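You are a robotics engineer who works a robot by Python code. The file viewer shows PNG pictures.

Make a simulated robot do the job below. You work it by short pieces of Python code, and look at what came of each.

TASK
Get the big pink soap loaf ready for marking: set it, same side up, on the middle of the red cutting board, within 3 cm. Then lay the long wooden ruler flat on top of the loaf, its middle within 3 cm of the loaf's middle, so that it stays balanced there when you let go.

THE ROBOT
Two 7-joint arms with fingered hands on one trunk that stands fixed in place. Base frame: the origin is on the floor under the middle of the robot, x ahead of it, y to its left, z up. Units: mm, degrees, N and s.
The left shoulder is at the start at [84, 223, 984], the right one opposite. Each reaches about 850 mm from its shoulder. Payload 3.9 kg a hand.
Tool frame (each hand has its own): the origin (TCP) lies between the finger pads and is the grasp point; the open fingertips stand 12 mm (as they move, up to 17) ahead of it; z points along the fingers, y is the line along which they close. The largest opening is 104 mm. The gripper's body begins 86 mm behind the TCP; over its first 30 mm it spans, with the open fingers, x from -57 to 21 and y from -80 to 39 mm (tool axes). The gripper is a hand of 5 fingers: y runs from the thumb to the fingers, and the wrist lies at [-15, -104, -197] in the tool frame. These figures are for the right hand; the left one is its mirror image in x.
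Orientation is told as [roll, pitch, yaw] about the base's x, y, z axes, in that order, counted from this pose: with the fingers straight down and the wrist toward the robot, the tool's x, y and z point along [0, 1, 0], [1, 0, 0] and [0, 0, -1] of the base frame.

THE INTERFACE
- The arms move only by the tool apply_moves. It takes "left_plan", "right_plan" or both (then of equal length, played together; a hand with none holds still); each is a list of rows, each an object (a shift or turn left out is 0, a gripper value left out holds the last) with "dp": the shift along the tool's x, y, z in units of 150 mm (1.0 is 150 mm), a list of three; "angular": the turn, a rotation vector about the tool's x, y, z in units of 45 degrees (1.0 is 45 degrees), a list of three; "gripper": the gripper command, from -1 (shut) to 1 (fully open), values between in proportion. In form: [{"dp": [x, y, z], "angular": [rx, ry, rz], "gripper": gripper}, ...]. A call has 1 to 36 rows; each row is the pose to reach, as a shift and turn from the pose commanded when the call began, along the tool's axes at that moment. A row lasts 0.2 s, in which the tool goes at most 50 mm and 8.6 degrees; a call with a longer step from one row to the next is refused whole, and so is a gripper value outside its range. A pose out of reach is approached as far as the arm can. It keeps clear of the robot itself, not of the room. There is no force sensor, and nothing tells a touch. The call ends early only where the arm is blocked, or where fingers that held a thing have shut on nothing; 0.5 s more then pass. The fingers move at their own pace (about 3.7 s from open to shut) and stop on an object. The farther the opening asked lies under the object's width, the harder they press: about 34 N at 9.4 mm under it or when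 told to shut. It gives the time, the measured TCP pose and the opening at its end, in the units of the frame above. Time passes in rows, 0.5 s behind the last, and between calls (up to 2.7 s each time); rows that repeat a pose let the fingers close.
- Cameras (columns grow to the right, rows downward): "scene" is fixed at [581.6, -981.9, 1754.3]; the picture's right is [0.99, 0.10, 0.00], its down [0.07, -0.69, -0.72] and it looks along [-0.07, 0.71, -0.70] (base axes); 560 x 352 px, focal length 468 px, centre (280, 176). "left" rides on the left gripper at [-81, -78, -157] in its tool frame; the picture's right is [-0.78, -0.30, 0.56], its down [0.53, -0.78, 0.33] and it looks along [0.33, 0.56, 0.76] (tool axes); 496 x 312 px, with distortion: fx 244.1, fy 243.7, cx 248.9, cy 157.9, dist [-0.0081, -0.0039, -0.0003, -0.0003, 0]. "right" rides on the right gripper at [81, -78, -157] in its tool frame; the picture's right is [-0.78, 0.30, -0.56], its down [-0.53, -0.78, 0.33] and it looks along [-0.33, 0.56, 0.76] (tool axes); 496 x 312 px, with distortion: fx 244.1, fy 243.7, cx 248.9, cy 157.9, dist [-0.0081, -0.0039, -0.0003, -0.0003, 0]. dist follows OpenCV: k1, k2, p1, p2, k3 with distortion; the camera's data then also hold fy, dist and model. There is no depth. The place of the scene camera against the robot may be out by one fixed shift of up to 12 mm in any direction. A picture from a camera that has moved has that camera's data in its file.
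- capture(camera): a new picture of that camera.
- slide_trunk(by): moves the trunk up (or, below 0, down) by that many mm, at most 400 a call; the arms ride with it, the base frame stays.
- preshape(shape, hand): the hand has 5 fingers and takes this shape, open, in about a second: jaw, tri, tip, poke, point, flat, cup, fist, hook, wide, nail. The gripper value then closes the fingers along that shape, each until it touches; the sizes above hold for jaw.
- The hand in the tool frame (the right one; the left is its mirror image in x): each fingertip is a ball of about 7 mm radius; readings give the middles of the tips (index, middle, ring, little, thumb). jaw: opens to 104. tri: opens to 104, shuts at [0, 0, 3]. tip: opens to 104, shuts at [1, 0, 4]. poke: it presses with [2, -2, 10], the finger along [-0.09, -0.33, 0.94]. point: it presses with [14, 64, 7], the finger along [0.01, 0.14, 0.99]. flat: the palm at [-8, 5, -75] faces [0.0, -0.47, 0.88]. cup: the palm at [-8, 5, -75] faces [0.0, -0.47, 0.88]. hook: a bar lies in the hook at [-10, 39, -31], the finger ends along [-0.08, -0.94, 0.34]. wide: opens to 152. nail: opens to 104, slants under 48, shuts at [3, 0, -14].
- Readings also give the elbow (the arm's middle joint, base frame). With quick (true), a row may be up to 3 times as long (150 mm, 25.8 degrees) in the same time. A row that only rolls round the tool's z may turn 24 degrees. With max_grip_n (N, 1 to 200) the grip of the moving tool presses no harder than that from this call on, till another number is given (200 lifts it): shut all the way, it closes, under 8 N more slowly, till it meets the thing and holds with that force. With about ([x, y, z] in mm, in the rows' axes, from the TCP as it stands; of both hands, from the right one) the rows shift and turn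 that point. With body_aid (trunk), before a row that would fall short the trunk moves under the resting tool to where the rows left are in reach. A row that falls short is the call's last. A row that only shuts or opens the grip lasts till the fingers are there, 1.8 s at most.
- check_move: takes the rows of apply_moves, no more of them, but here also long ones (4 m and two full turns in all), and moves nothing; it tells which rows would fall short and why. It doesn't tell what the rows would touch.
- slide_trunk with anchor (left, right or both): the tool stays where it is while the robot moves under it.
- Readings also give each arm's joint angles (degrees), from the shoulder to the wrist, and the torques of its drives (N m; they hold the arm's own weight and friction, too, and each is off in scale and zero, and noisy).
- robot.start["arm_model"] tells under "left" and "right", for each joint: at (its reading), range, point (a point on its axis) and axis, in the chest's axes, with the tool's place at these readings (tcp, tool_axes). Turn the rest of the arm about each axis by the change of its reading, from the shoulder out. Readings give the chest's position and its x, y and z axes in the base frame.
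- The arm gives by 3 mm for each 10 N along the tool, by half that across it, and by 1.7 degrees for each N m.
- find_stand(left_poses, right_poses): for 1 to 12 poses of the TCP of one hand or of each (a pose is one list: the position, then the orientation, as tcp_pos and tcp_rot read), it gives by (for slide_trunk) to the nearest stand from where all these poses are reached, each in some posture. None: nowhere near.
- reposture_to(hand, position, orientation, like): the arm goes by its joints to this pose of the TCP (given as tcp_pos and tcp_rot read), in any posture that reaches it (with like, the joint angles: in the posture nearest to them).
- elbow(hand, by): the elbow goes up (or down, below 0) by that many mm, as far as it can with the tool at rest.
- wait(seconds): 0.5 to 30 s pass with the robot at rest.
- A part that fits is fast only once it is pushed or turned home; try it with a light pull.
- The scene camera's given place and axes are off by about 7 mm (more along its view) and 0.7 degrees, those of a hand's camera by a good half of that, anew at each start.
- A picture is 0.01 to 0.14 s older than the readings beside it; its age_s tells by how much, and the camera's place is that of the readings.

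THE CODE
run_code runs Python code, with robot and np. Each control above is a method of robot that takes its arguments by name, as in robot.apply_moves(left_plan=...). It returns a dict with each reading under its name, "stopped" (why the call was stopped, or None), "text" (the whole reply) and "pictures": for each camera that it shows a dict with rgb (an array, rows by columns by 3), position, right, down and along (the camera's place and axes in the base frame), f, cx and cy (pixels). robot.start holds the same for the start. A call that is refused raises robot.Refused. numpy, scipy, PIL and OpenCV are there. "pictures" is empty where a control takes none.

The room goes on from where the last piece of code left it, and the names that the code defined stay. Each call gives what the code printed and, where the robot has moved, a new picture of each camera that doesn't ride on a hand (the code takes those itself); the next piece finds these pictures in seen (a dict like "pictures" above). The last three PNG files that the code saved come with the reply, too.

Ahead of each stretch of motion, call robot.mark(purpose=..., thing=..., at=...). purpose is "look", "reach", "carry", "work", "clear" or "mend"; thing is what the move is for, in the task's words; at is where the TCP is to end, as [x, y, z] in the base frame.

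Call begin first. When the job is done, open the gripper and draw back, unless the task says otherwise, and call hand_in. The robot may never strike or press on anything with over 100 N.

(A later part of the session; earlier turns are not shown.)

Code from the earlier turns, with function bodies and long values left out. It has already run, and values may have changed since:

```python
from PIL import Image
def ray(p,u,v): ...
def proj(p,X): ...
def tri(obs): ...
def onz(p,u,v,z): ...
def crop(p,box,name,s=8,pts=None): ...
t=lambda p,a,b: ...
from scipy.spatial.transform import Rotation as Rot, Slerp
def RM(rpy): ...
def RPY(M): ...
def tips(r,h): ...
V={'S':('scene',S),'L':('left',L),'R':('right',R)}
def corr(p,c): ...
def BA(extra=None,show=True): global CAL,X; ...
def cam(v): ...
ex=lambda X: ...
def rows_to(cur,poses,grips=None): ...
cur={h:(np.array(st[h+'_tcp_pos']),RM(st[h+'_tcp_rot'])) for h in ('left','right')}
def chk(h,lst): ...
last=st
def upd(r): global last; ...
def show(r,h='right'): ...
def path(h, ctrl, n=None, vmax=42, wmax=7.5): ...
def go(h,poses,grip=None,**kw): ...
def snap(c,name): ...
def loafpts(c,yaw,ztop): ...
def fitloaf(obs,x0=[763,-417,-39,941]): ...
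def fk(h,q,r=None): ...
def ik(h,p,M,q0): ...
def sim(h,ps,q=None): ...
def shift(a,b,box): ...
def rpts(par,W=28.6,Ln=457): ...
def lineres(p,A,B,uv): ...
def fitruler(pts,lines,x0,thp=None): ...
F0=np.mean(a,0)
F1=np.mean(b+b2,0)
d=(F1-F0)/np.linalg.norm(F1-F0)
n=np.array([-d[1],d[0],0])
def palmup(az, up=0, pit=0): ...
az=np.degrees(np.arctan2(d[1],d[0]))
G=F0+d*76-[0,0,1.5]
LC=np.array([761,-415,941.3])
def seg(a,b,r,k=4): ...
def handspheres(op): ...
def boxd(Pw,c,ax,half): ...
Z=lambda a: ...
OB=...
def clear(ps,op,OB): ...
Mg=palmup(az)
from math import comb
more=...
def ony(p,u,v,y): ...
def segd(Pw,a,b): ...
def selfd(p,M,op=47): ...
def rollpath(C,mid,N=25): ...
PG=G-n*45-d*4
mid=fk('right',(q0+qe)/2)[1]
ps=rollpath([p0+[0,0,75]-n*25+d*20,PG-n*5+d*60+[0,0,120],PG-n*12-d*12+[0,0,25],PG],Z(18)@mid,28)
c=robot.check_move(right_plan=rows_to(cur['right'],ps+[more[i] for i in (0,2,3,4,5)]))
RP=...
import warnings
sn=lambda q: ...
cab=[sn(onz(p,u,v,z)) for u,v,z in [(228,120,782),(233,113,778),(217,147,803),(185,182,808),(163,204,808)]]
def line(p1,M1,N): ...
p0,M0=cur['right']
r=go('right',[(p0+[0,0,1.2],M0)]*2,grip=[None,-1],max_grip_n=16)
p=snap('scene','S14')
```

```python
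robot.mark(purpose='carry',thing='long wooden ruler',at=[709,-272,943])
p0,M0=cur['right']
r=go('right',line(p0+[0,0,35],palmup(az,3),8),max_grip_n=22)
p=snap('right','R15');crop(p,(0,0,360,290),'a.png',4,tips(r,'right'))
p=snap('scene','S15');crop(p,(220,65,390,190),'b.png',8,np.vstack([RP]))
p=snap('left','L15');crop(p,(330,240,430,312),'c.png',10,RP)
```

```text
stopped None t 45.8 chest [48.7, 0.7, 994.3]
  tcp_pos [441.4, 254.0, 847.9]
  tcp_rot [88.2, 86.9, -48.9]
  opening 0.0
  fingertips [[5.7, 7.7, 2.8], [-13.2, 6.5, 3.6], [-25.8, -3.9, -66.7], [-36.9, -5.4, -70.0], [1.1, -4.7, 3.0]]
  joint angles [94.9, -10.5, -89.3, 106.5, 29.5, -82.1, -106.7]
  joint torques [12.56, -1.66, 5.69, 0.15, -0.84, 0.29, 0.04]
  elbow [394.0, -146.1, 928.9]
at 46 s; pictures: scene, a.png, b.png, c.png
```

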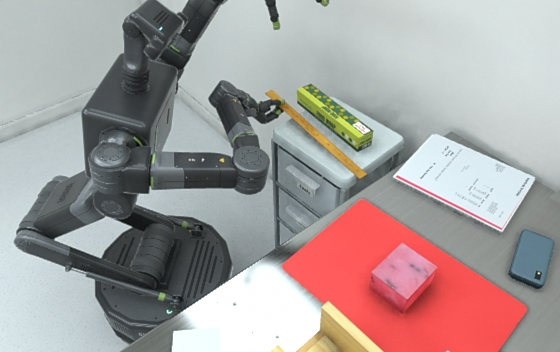

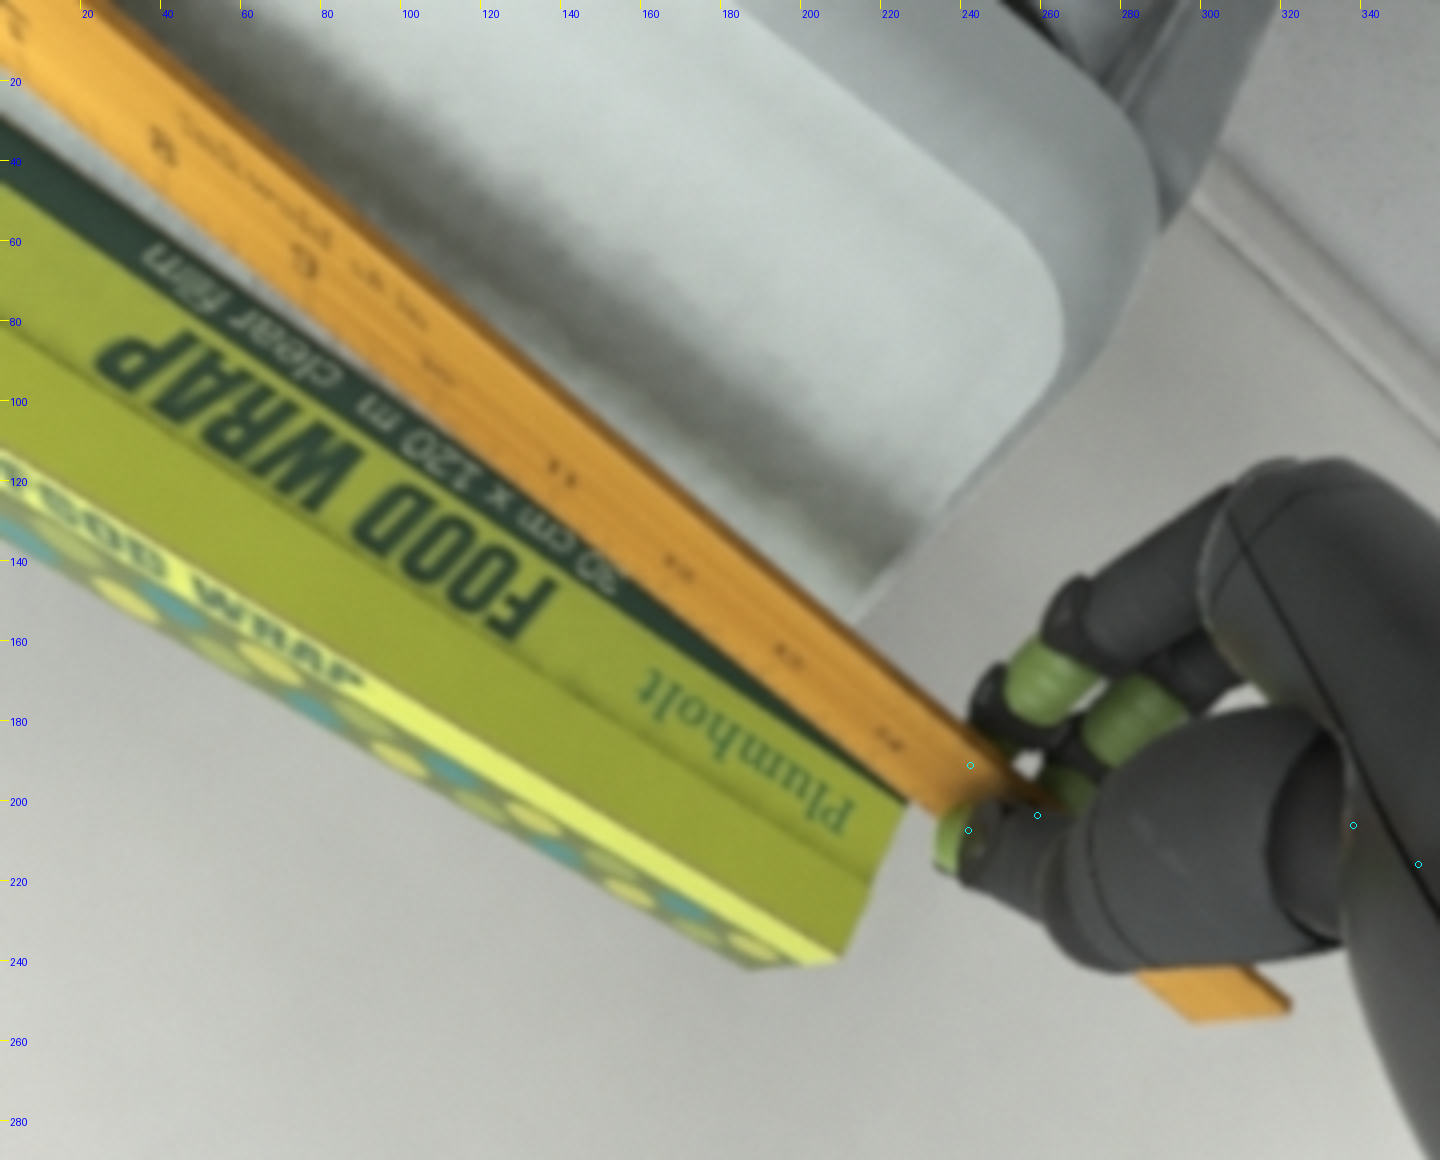

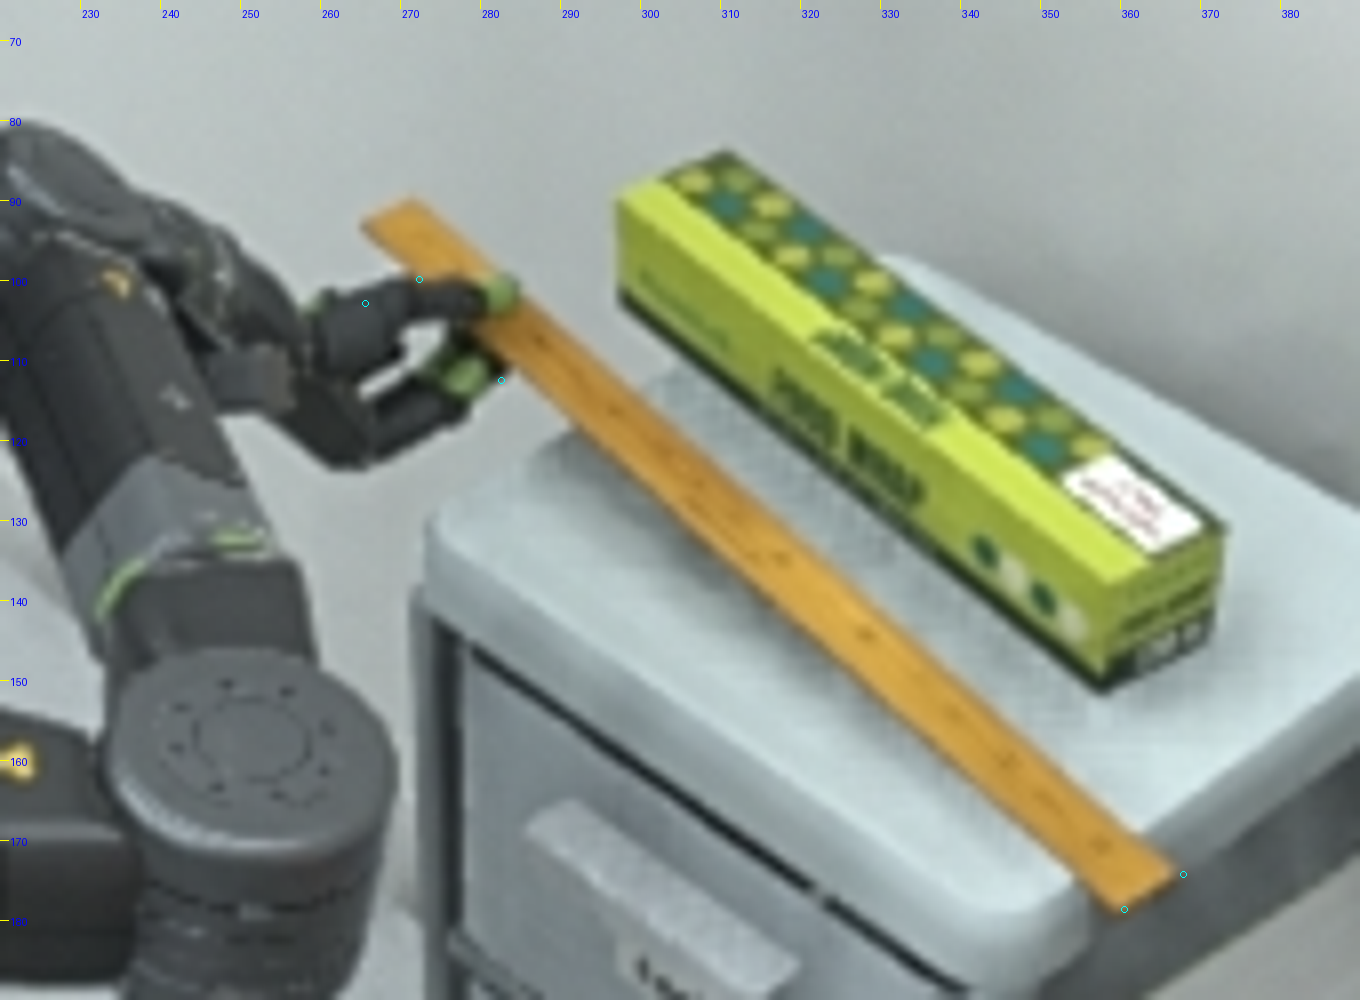

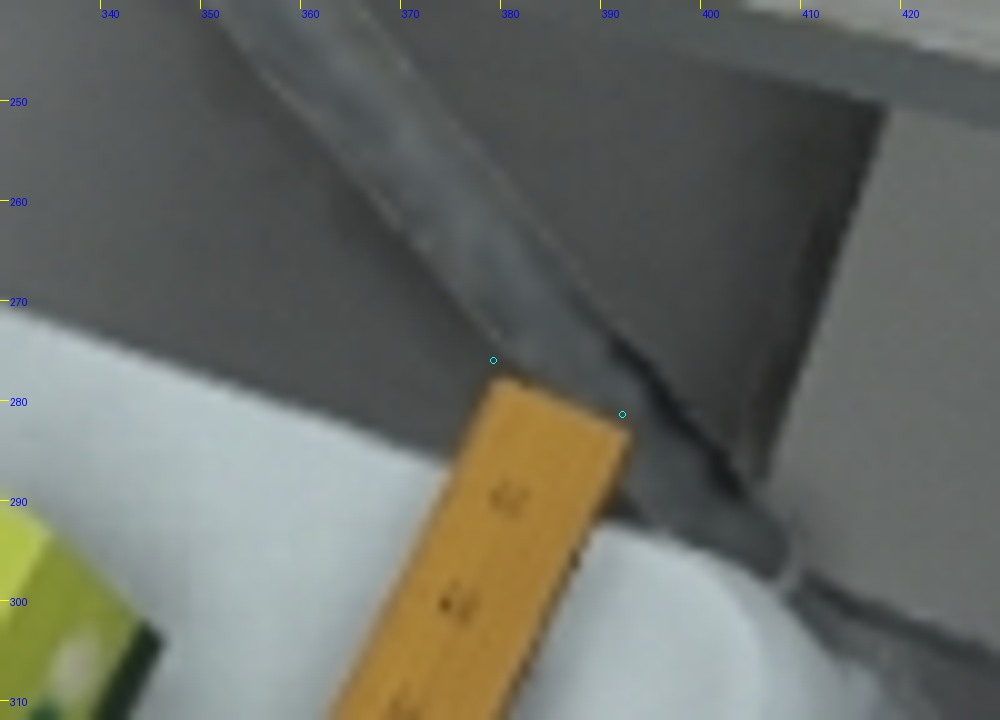

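```python
p0,M0=cur['right']
r=go('right',line(p0+[0,0,5],palmup(az,14),7))
p=snap('right','R16');crop(p,(0,0,360,290),'a.png',4,tips(r,'right'))
p=snap('scene','S16');crop(p,(220,65,390,190),'b.png',8,np.vstack([RP]))
p=snap('left','L16');crop(p,(330,240,430,312),'c.png',10,RP)
```

```text
stopped None t 47.4 chest [48.8, 0.8, 994.3]
  tcp_pos [442.1, 254.4, 853.2]
  tcp_rot [90.1, 76.0, -46.7]
  opening 0.0
  fingertips [[10.2, 7.7, 4.9], [-11.9, 5.1, 3.1], [-25.8, -3.9, -66.7], [-36.9, -5.4, -70.0], [1.3, -5.4, 3.2]]
  joint angles [99.0, -13.5, -92.3, 105.2, 29.8, -87.0, -110.4]
  joint torques [12.58, -1.0, 5.64, -0.35, -0.92, 0.11, -0.05]
  elbow [393.7, -128.8, 950.5]
at 47 s; pictures: scene, a.png, b.png, c.png
```

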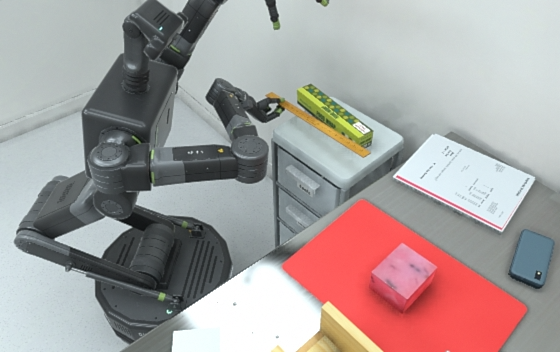

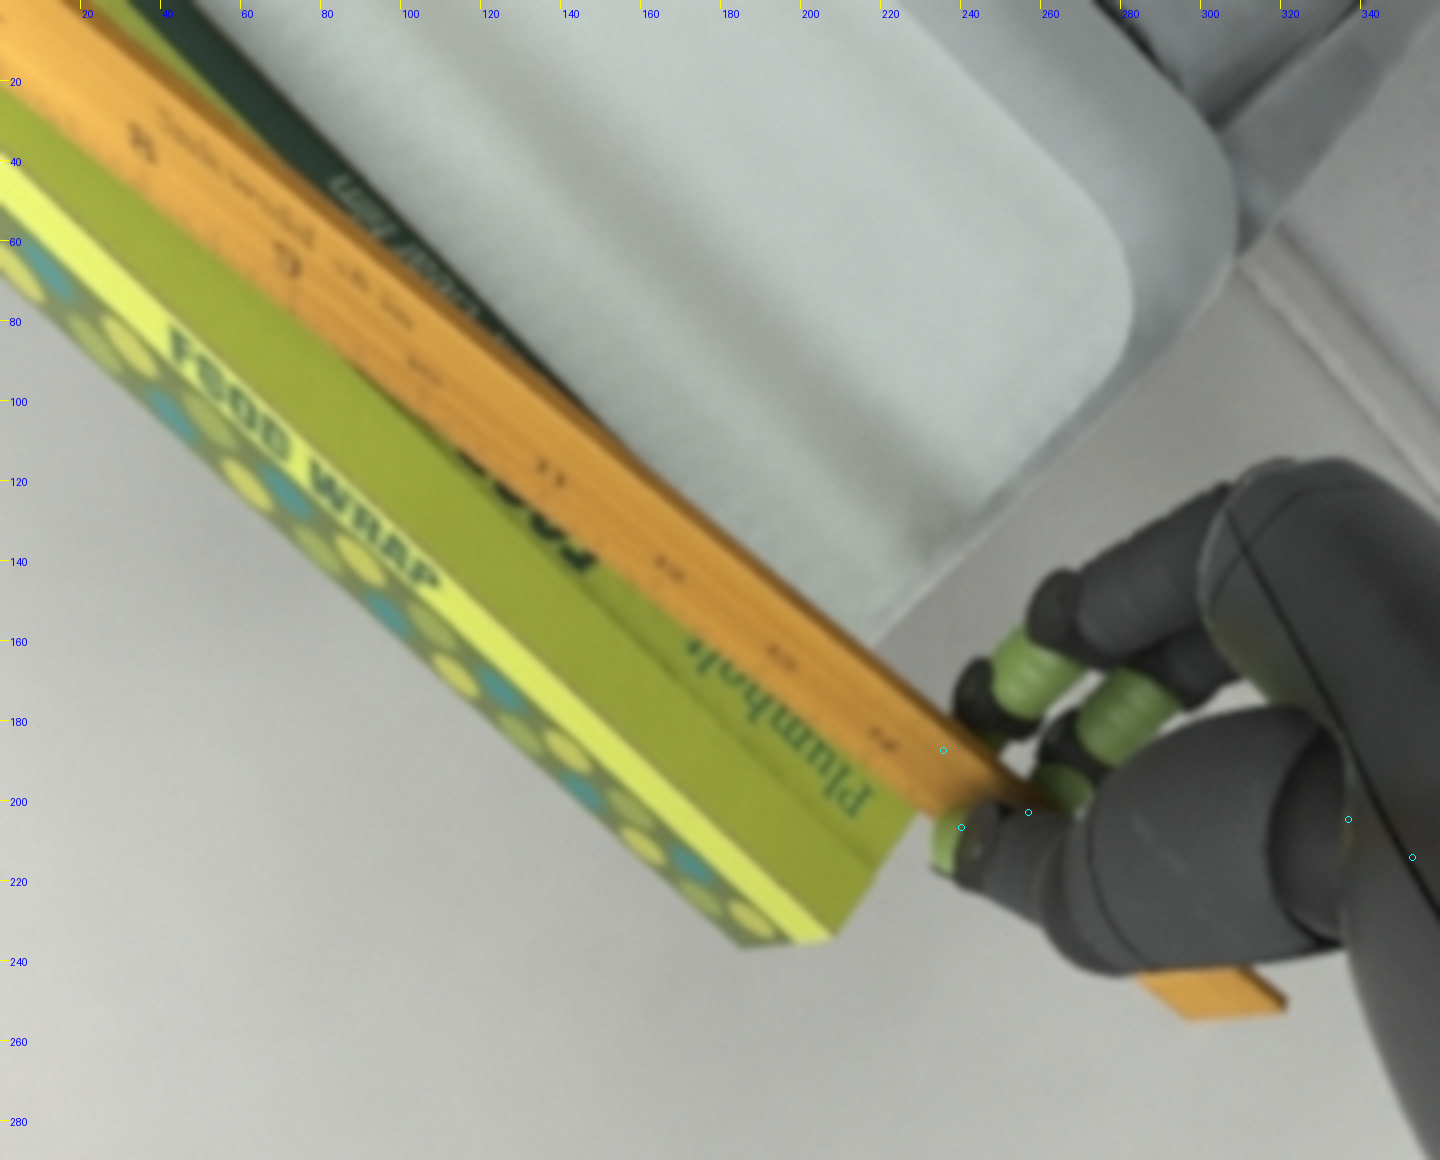

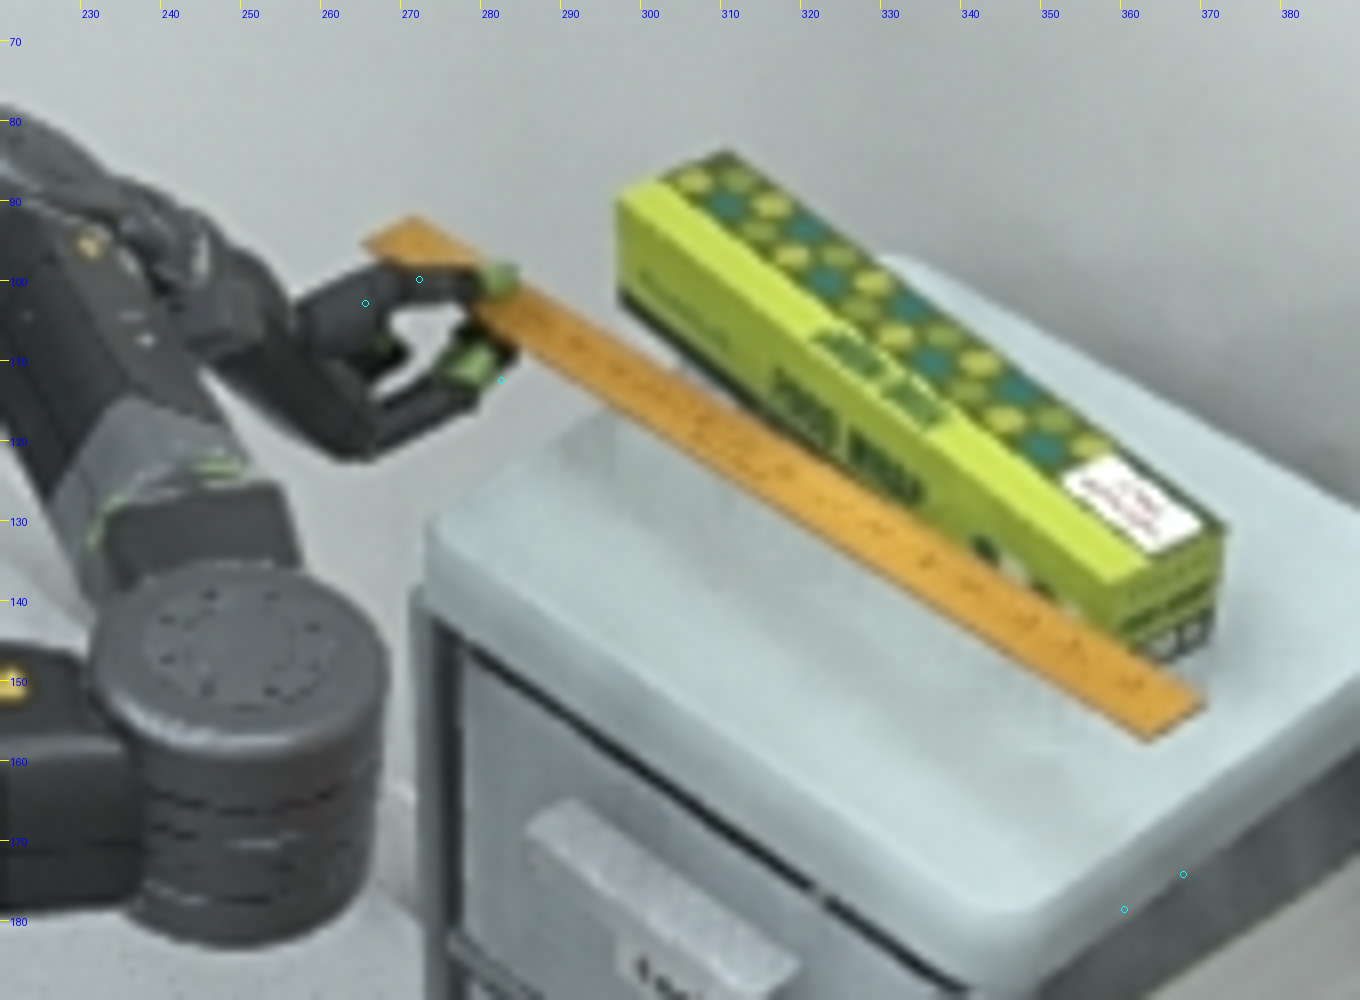

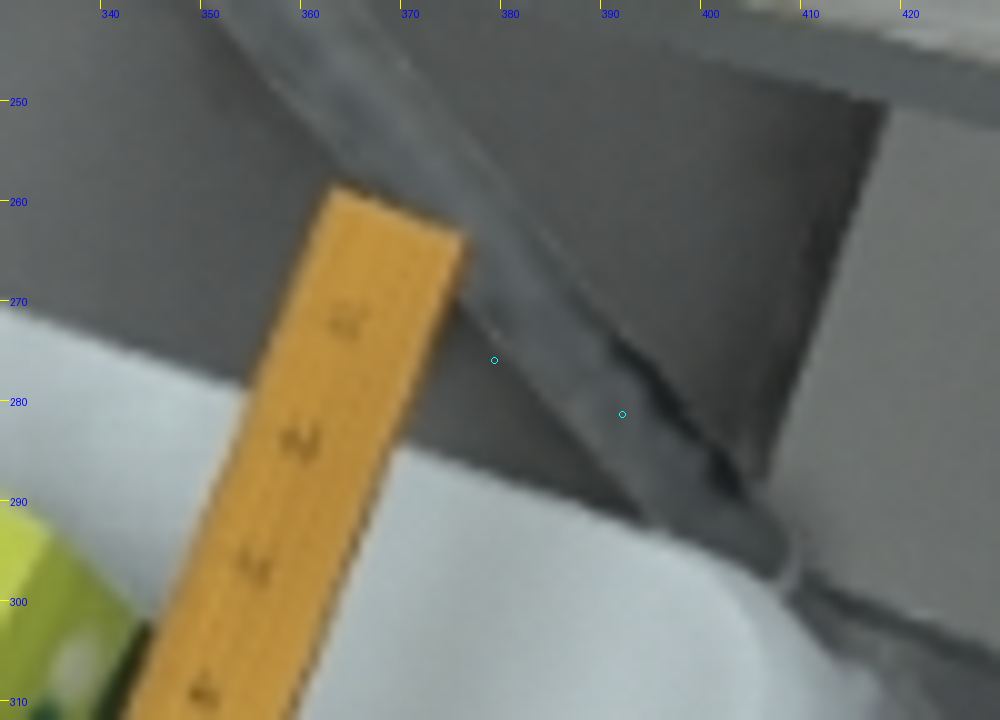

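```python
par=fitruler([('R16',(0,1,1),(297,255)),('R16',(0,-1,1),(321.5,252.8)),('S16',(0,-1,1),(265,95.4)),('S16',(0,1,1),(271.8,91.6)),('S16',(1,-1,0),(363.4,157.9)),('S16',(1,1,0),(371.2,153)),('L16',(1,1,1),(363.2,258.2)),('L16',(1,-1,1),(376.8,263.6))],
 [('R16',(1,1),(0,21.5)),('R16',(1,1),(229,202)),('R16',(-1,-1),(218,161.5)),('R16',(-1,-1),(20,0)),('L16',(1,1),(342.3,311.8)),('L16',(-1,1),(359.5,311.8))],np.r_[F0+[0,0,35],0,-4,az,3.2],thp=3.2)
def inhand(par):
    g=rpts(par);tp,tM=cur['right'];Mr=Rot.from_euler('xyz',par[3:6],degrees=True).as_matrix()
    return tM.T@(g(.5,0,0)-tp),tM.T@Mr
cT,RT=inhand(par);print(cT.round(1),Rot.from_matrix(RT).as_euler('xyz',degrees=True).round(1))
def hand_for(c,a_,tilt=0,roll=0):
    M=Rot.from_euler('xyz',[roll,-tilt,a_],degrees=True).as_matrix()@RT.T
    return np.array(c)-M@cT,M
def bez(ctrl,M1,N):
    p0,M0=cur['right'];C=np.array([p0]+list(ctrl));k=len(C)-1;sl=Slerp([0,1],Rot.from_matrix([M0,M1]))
    return [(sum(comb(k,j)*u**j*(1-u)**(k-j)*C[j] for j in range(k+1)),sl(u).as_matrix()) for u in (1-np.cos(np.pi*np.arange(1,N+1)/N))/2]
p1,M1=hand_for([650,30,965],-50,2,par[3]);print(p1)
ps=bez([cur['right'][0]+[10,-15,90],p1],M1,11)
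print([c['cab'] for c in clear(ps,3,OB)])
fin=[hand_for([740,-200,985],-60,1),hand_for(LC+[0,0,30],-72),hand_for(LC+[0,0,1.6],-72)]
fin.append((fin[-1][0]-fin[-1][1][:,2]*40,fin[-1][1]))
c=robot.check_move(right_plan=rows_to(cur['right'],ps+fin));print(c['text'])
if 'every row is in reach' in c['text']:
    r=go('right',ps)
    p=snap('right','R17');crop(p,(0,0,360,290),'a.png',4,tips(r,'right'))
    p=snap('scene','S17');crop(p,(150,20,480,260),'b.png',4)
```

```text
[390.8 309.6 844.9   2.4  -6.9 -47.5   3.2] [-0.2 -0.1  0.5 -0.   0.3 -0.1  0.4  0.1 -0.5 -0.6 -0.5 -0.5  0.3 -0.6
  0.2 -0.6 -0.  -0.1  0.8 -1.1  0.4  0.8 -0. ]
[151.6  18.   -2.5] [92.3  0.7  7.1]
[552.39744879 147.28648286 958.82206834]
[17, 22, 32, 46, 60, 70, 80, 89, 94, 96, 97]
every row is in reach
right fingertips at the last pose, as now bent (base frame): [[684.0, -290.0, 938.0], [676.0, -270.0, 938.0], [607.0, -279.0, 948.0], [599.0, -269.0, 948.0], [680.0, -280.0, 951.0]]
stopped None t 50.9 chest [49.0, 0.1, 994.5]
  tcp_pos [551.9, 148.1, 958.4]
  tcp_rot [90.5, 80.8, -48.5]
  opening 0.0
  fingertips [[7.2, 6.2, 3.2], [-9.1, 7.8, 5.5], [-25.8, -3.9, -66.7], [-36.9, -5.4, -70.0], [-6.5, -6.4, 3.4]]
  joint angles [114.1, 9.6, -84.7, 107.6, 50.6, -72.3, -120.1]
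  joint torques [14.31, 0.81, 6.1, -1.7, -0.92, 0.42, 0.01]
  elbow [407.5, -259.2, 1036.5]
at 51 s; pictures: scene, a.png, b.png
```

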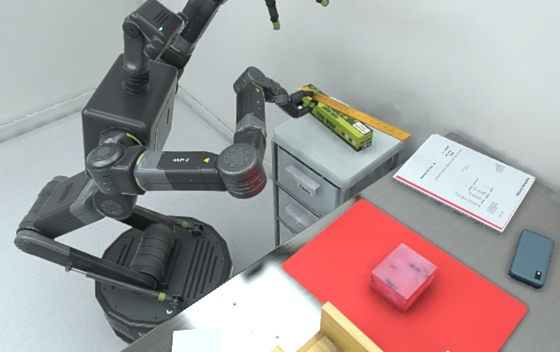

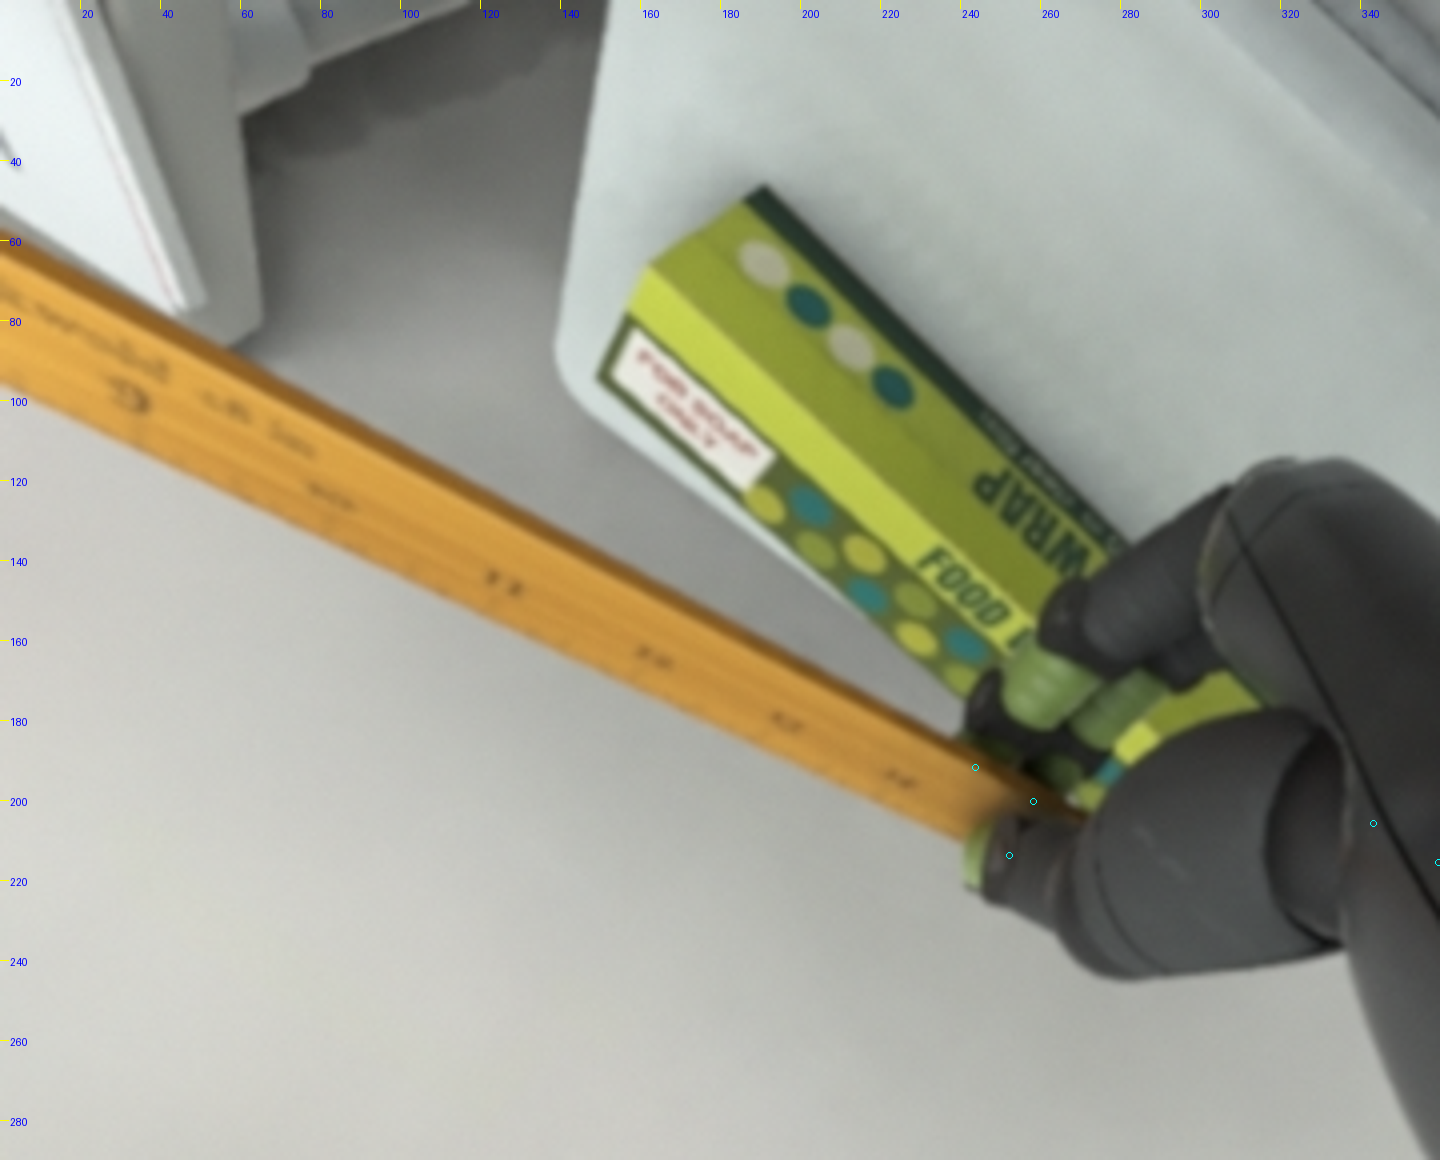

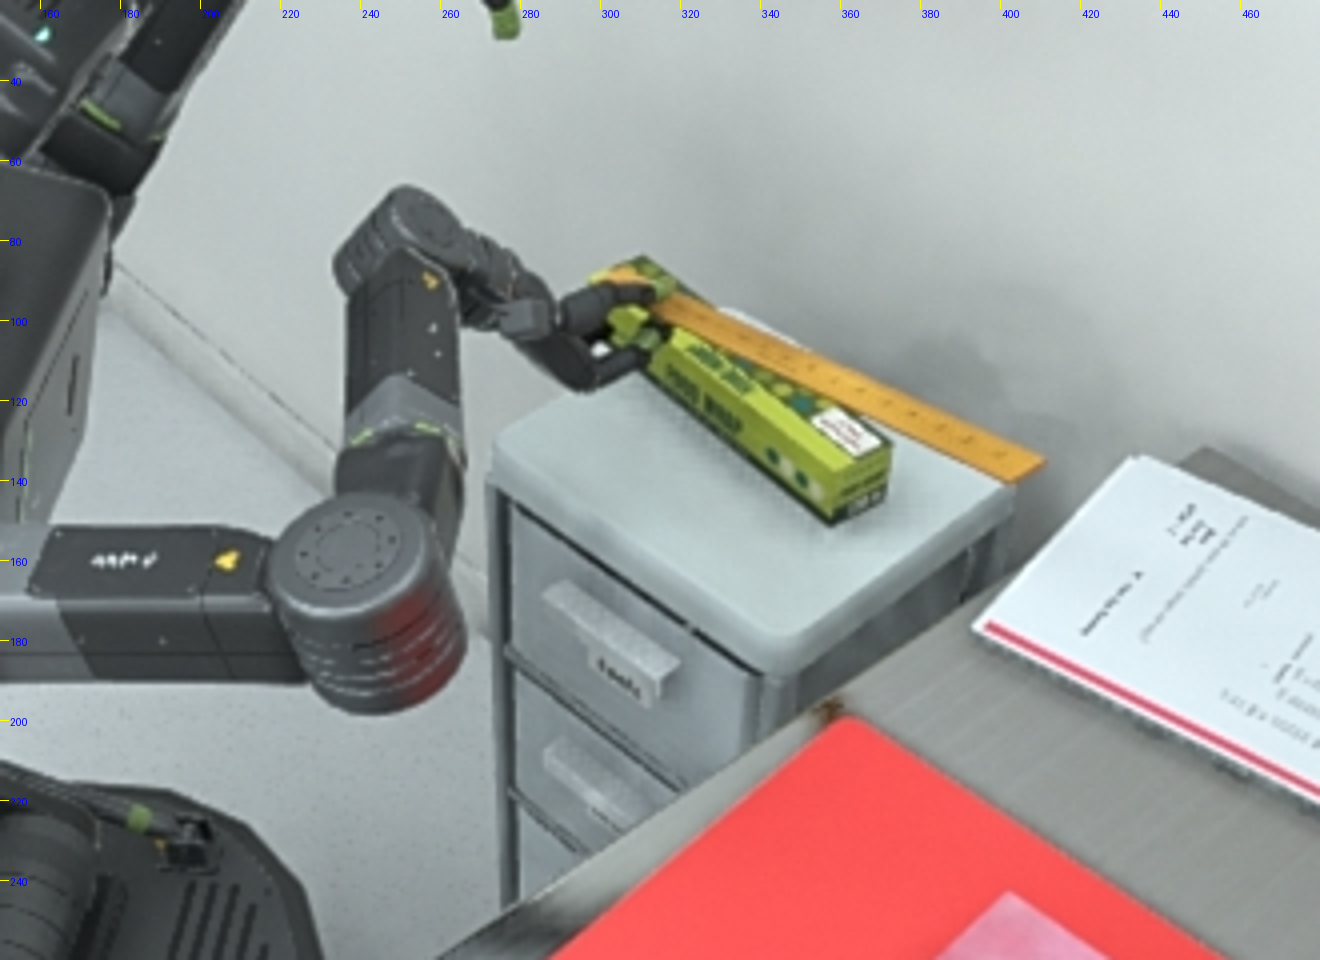

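```python
snap('left','L17');crop(cam('L17'),(280,150,496,312),'a.png',6);crop(cam('S17'),(280,70,420,150),'b.png',10)
Image.fromarray(np.hstack([V[v][1]['rgb'][130:250,215:325] for v in ('R14','R15','R16','R17')])).resize((1760,480),Image.BICUBIC).save('c.png')
```

```text
at 51 s; pictures: a.png, b.png, c.png
```

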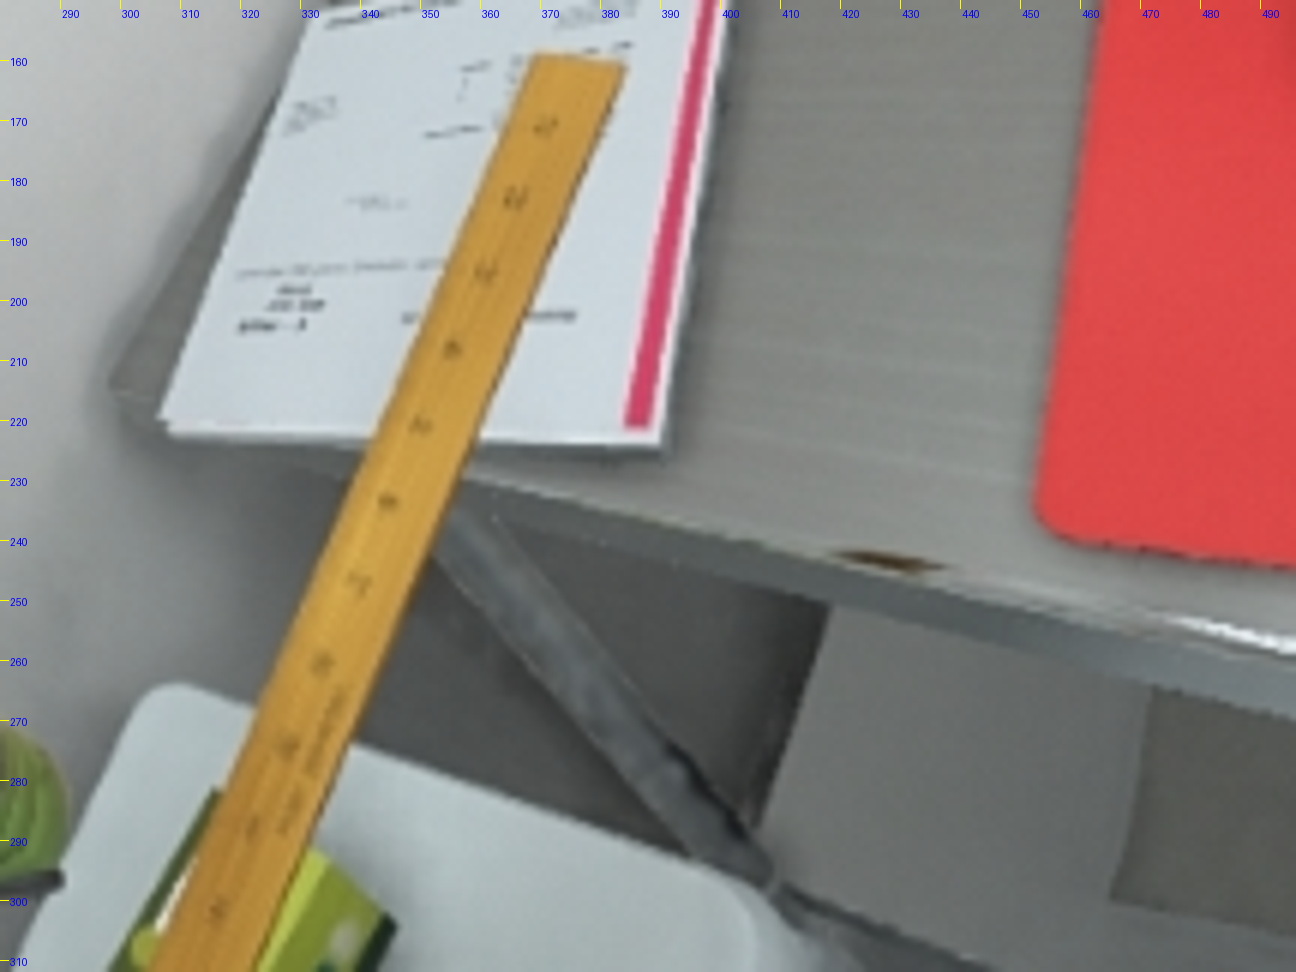

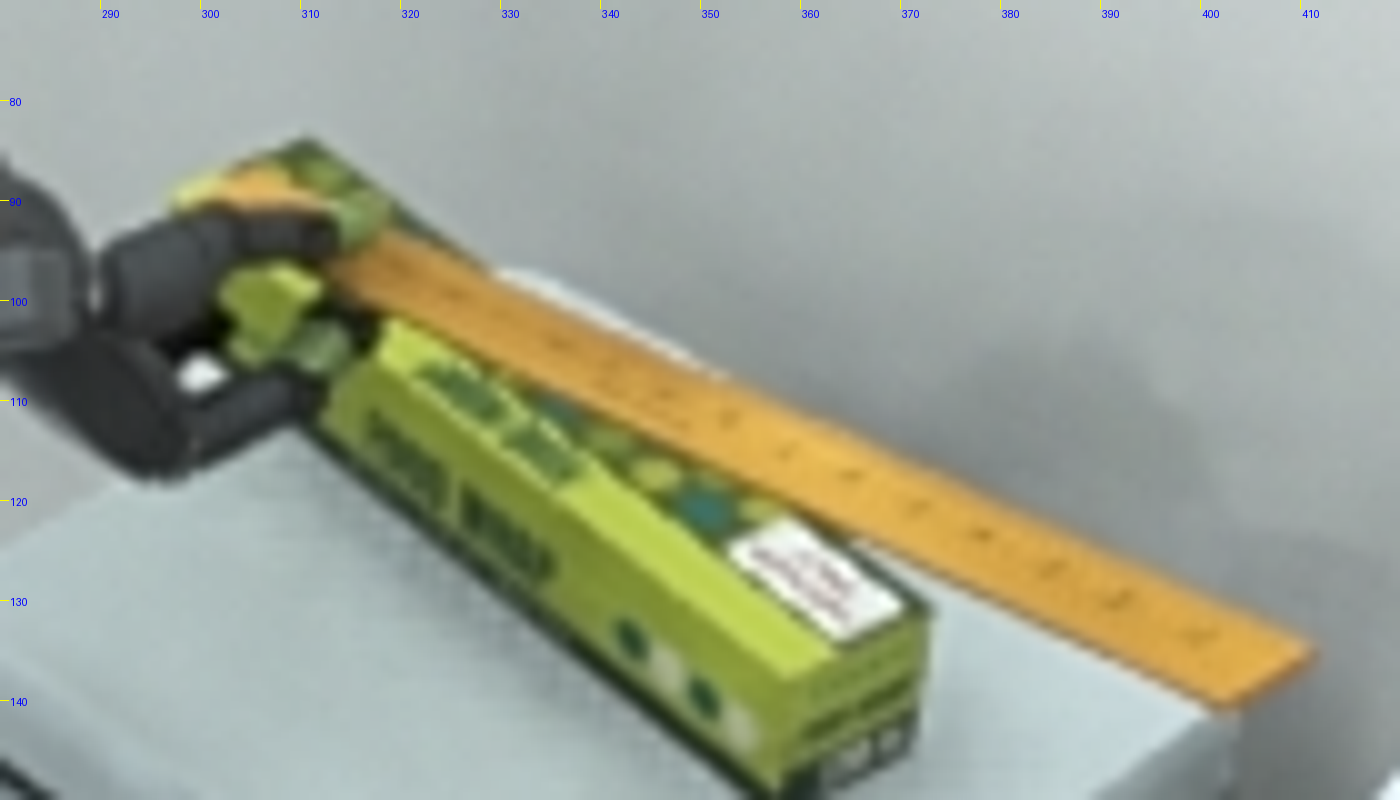

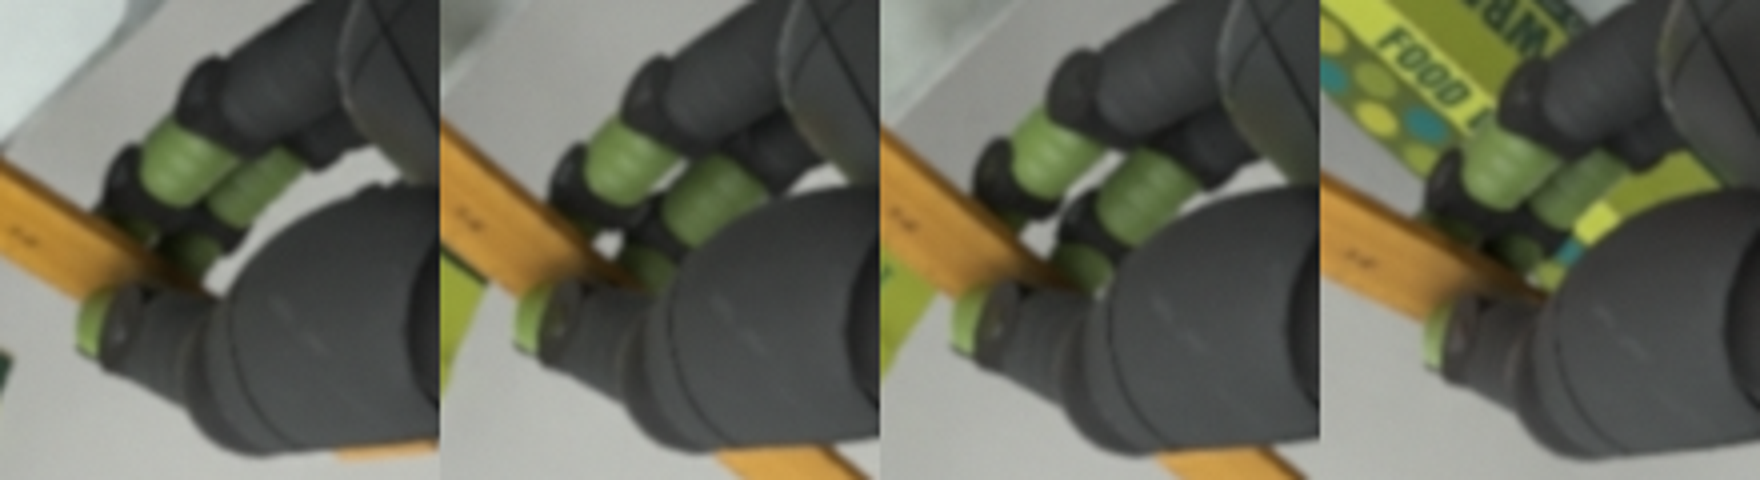

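```python
par=fitruler([('S17',(0,1,1),(307,86.5)),('S17',(1,-1,0),(403,141)),('S17',(1,1,0),(412.3,135)),('L17',(1,1,1),(369,158.5)),('L17',(1,-1,1),(384.2,160.2))],
 [('R17',(1,1),(0,95.5)),('R17',(1,1),(240,210)),('R17',(-1,-1),(238,183.5)),('R17',(-1,-1),(0,56.5)),('L17',(1,1),(304.5,311.8)),('L17',(-1,1),(322.8,311.8))],np.r_[500,210,940,0,-14,-50,3.2],thp=3.2)
c17,R17=inhand(par);print(c17.round(1),Rot.from_matrix(R17).as_euler('xyz',degrees=True).round(1))
AZ=-72
Mp=palmup(AZ,2);pp=LC-palmup(AZ)[:,0]*150+[0,0,42]
ps=bez([np.array([650,20,990]),np.array([700,-150,992]),pp],Mp,16)
print(max(np.linalg.norm(a[0]-b[0]) for a,b in zip(ps,ps[1:])))
fin=[(pp-[0,0,40],palmup(AZ,u)) for u in (-6,8)]
c=robot.check_move(right_plan=rows_to(cur['right'],ps+fin));print(c['text'])
if 'every row is in reach' in c['text']:
    r=go('right',ps,max_grip_n=15)
    p=snap('right','R18');crop(p,(0,0,360,290),'a.png',4,np.vstack([tips(r,'right'),loafpts(LC,-40.5,941.3)[:4]]))
    p=snap('scene','S18');crop(p,(260,130,520,352),'b.png',5)
    p=snap('left','L18');crop(p,(350,100,496,312),'c.png',4)
```

```text
[501.1 208.4 939.7   5.4 -15.6 -52.9   3.2] [-1.4 -0.  -0.5 -0.6 -0.3 -0.2 -0.  -0.7 -0.3 -0.7 -0.3  0.2  0.1 -0.5
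  0.2  1.1 -0.1]
[145.7 -19.8 -13.8] [94.2  3.7 -6.5]
46.4059853474586
every row is in reach
right fingertips at the last pose, as now bent (base frame): [[719.0, -279.0, 939.0], [715.0, -264.0, 936.0], [643.0, -269.0, 944.0], [635.0, -259.0, 944.0], [714.0, -265.0, 949.0]]
stopped None t 55.4 chest [48.5, -1.5, 995.3]
  tcp_pos [712.3, -272.4, 983.1]
  tcp_rot [93.0, 88.1, -68.9]
  opening 0.0
  fingertips [[7.2, 8.0, 3.9], [-9.5, 6.2, 3.2], [-25.8, -3.9, -66.7], [-36.9, -5.4, -70.0], [-2.5, -7.4, 2.4]]
  joint angles [109.8, 56.4, -77.7, 95.4, 72.0, -57.1, -155.5]
  joint torques [13.87, 0.29, 6.41, -1.18, -0.34, 0.94, -0.05]
  elbow [281.8, -487.3, 1004.4]
at 55 s; pictures: scene, a.png, b.png, c.png
```

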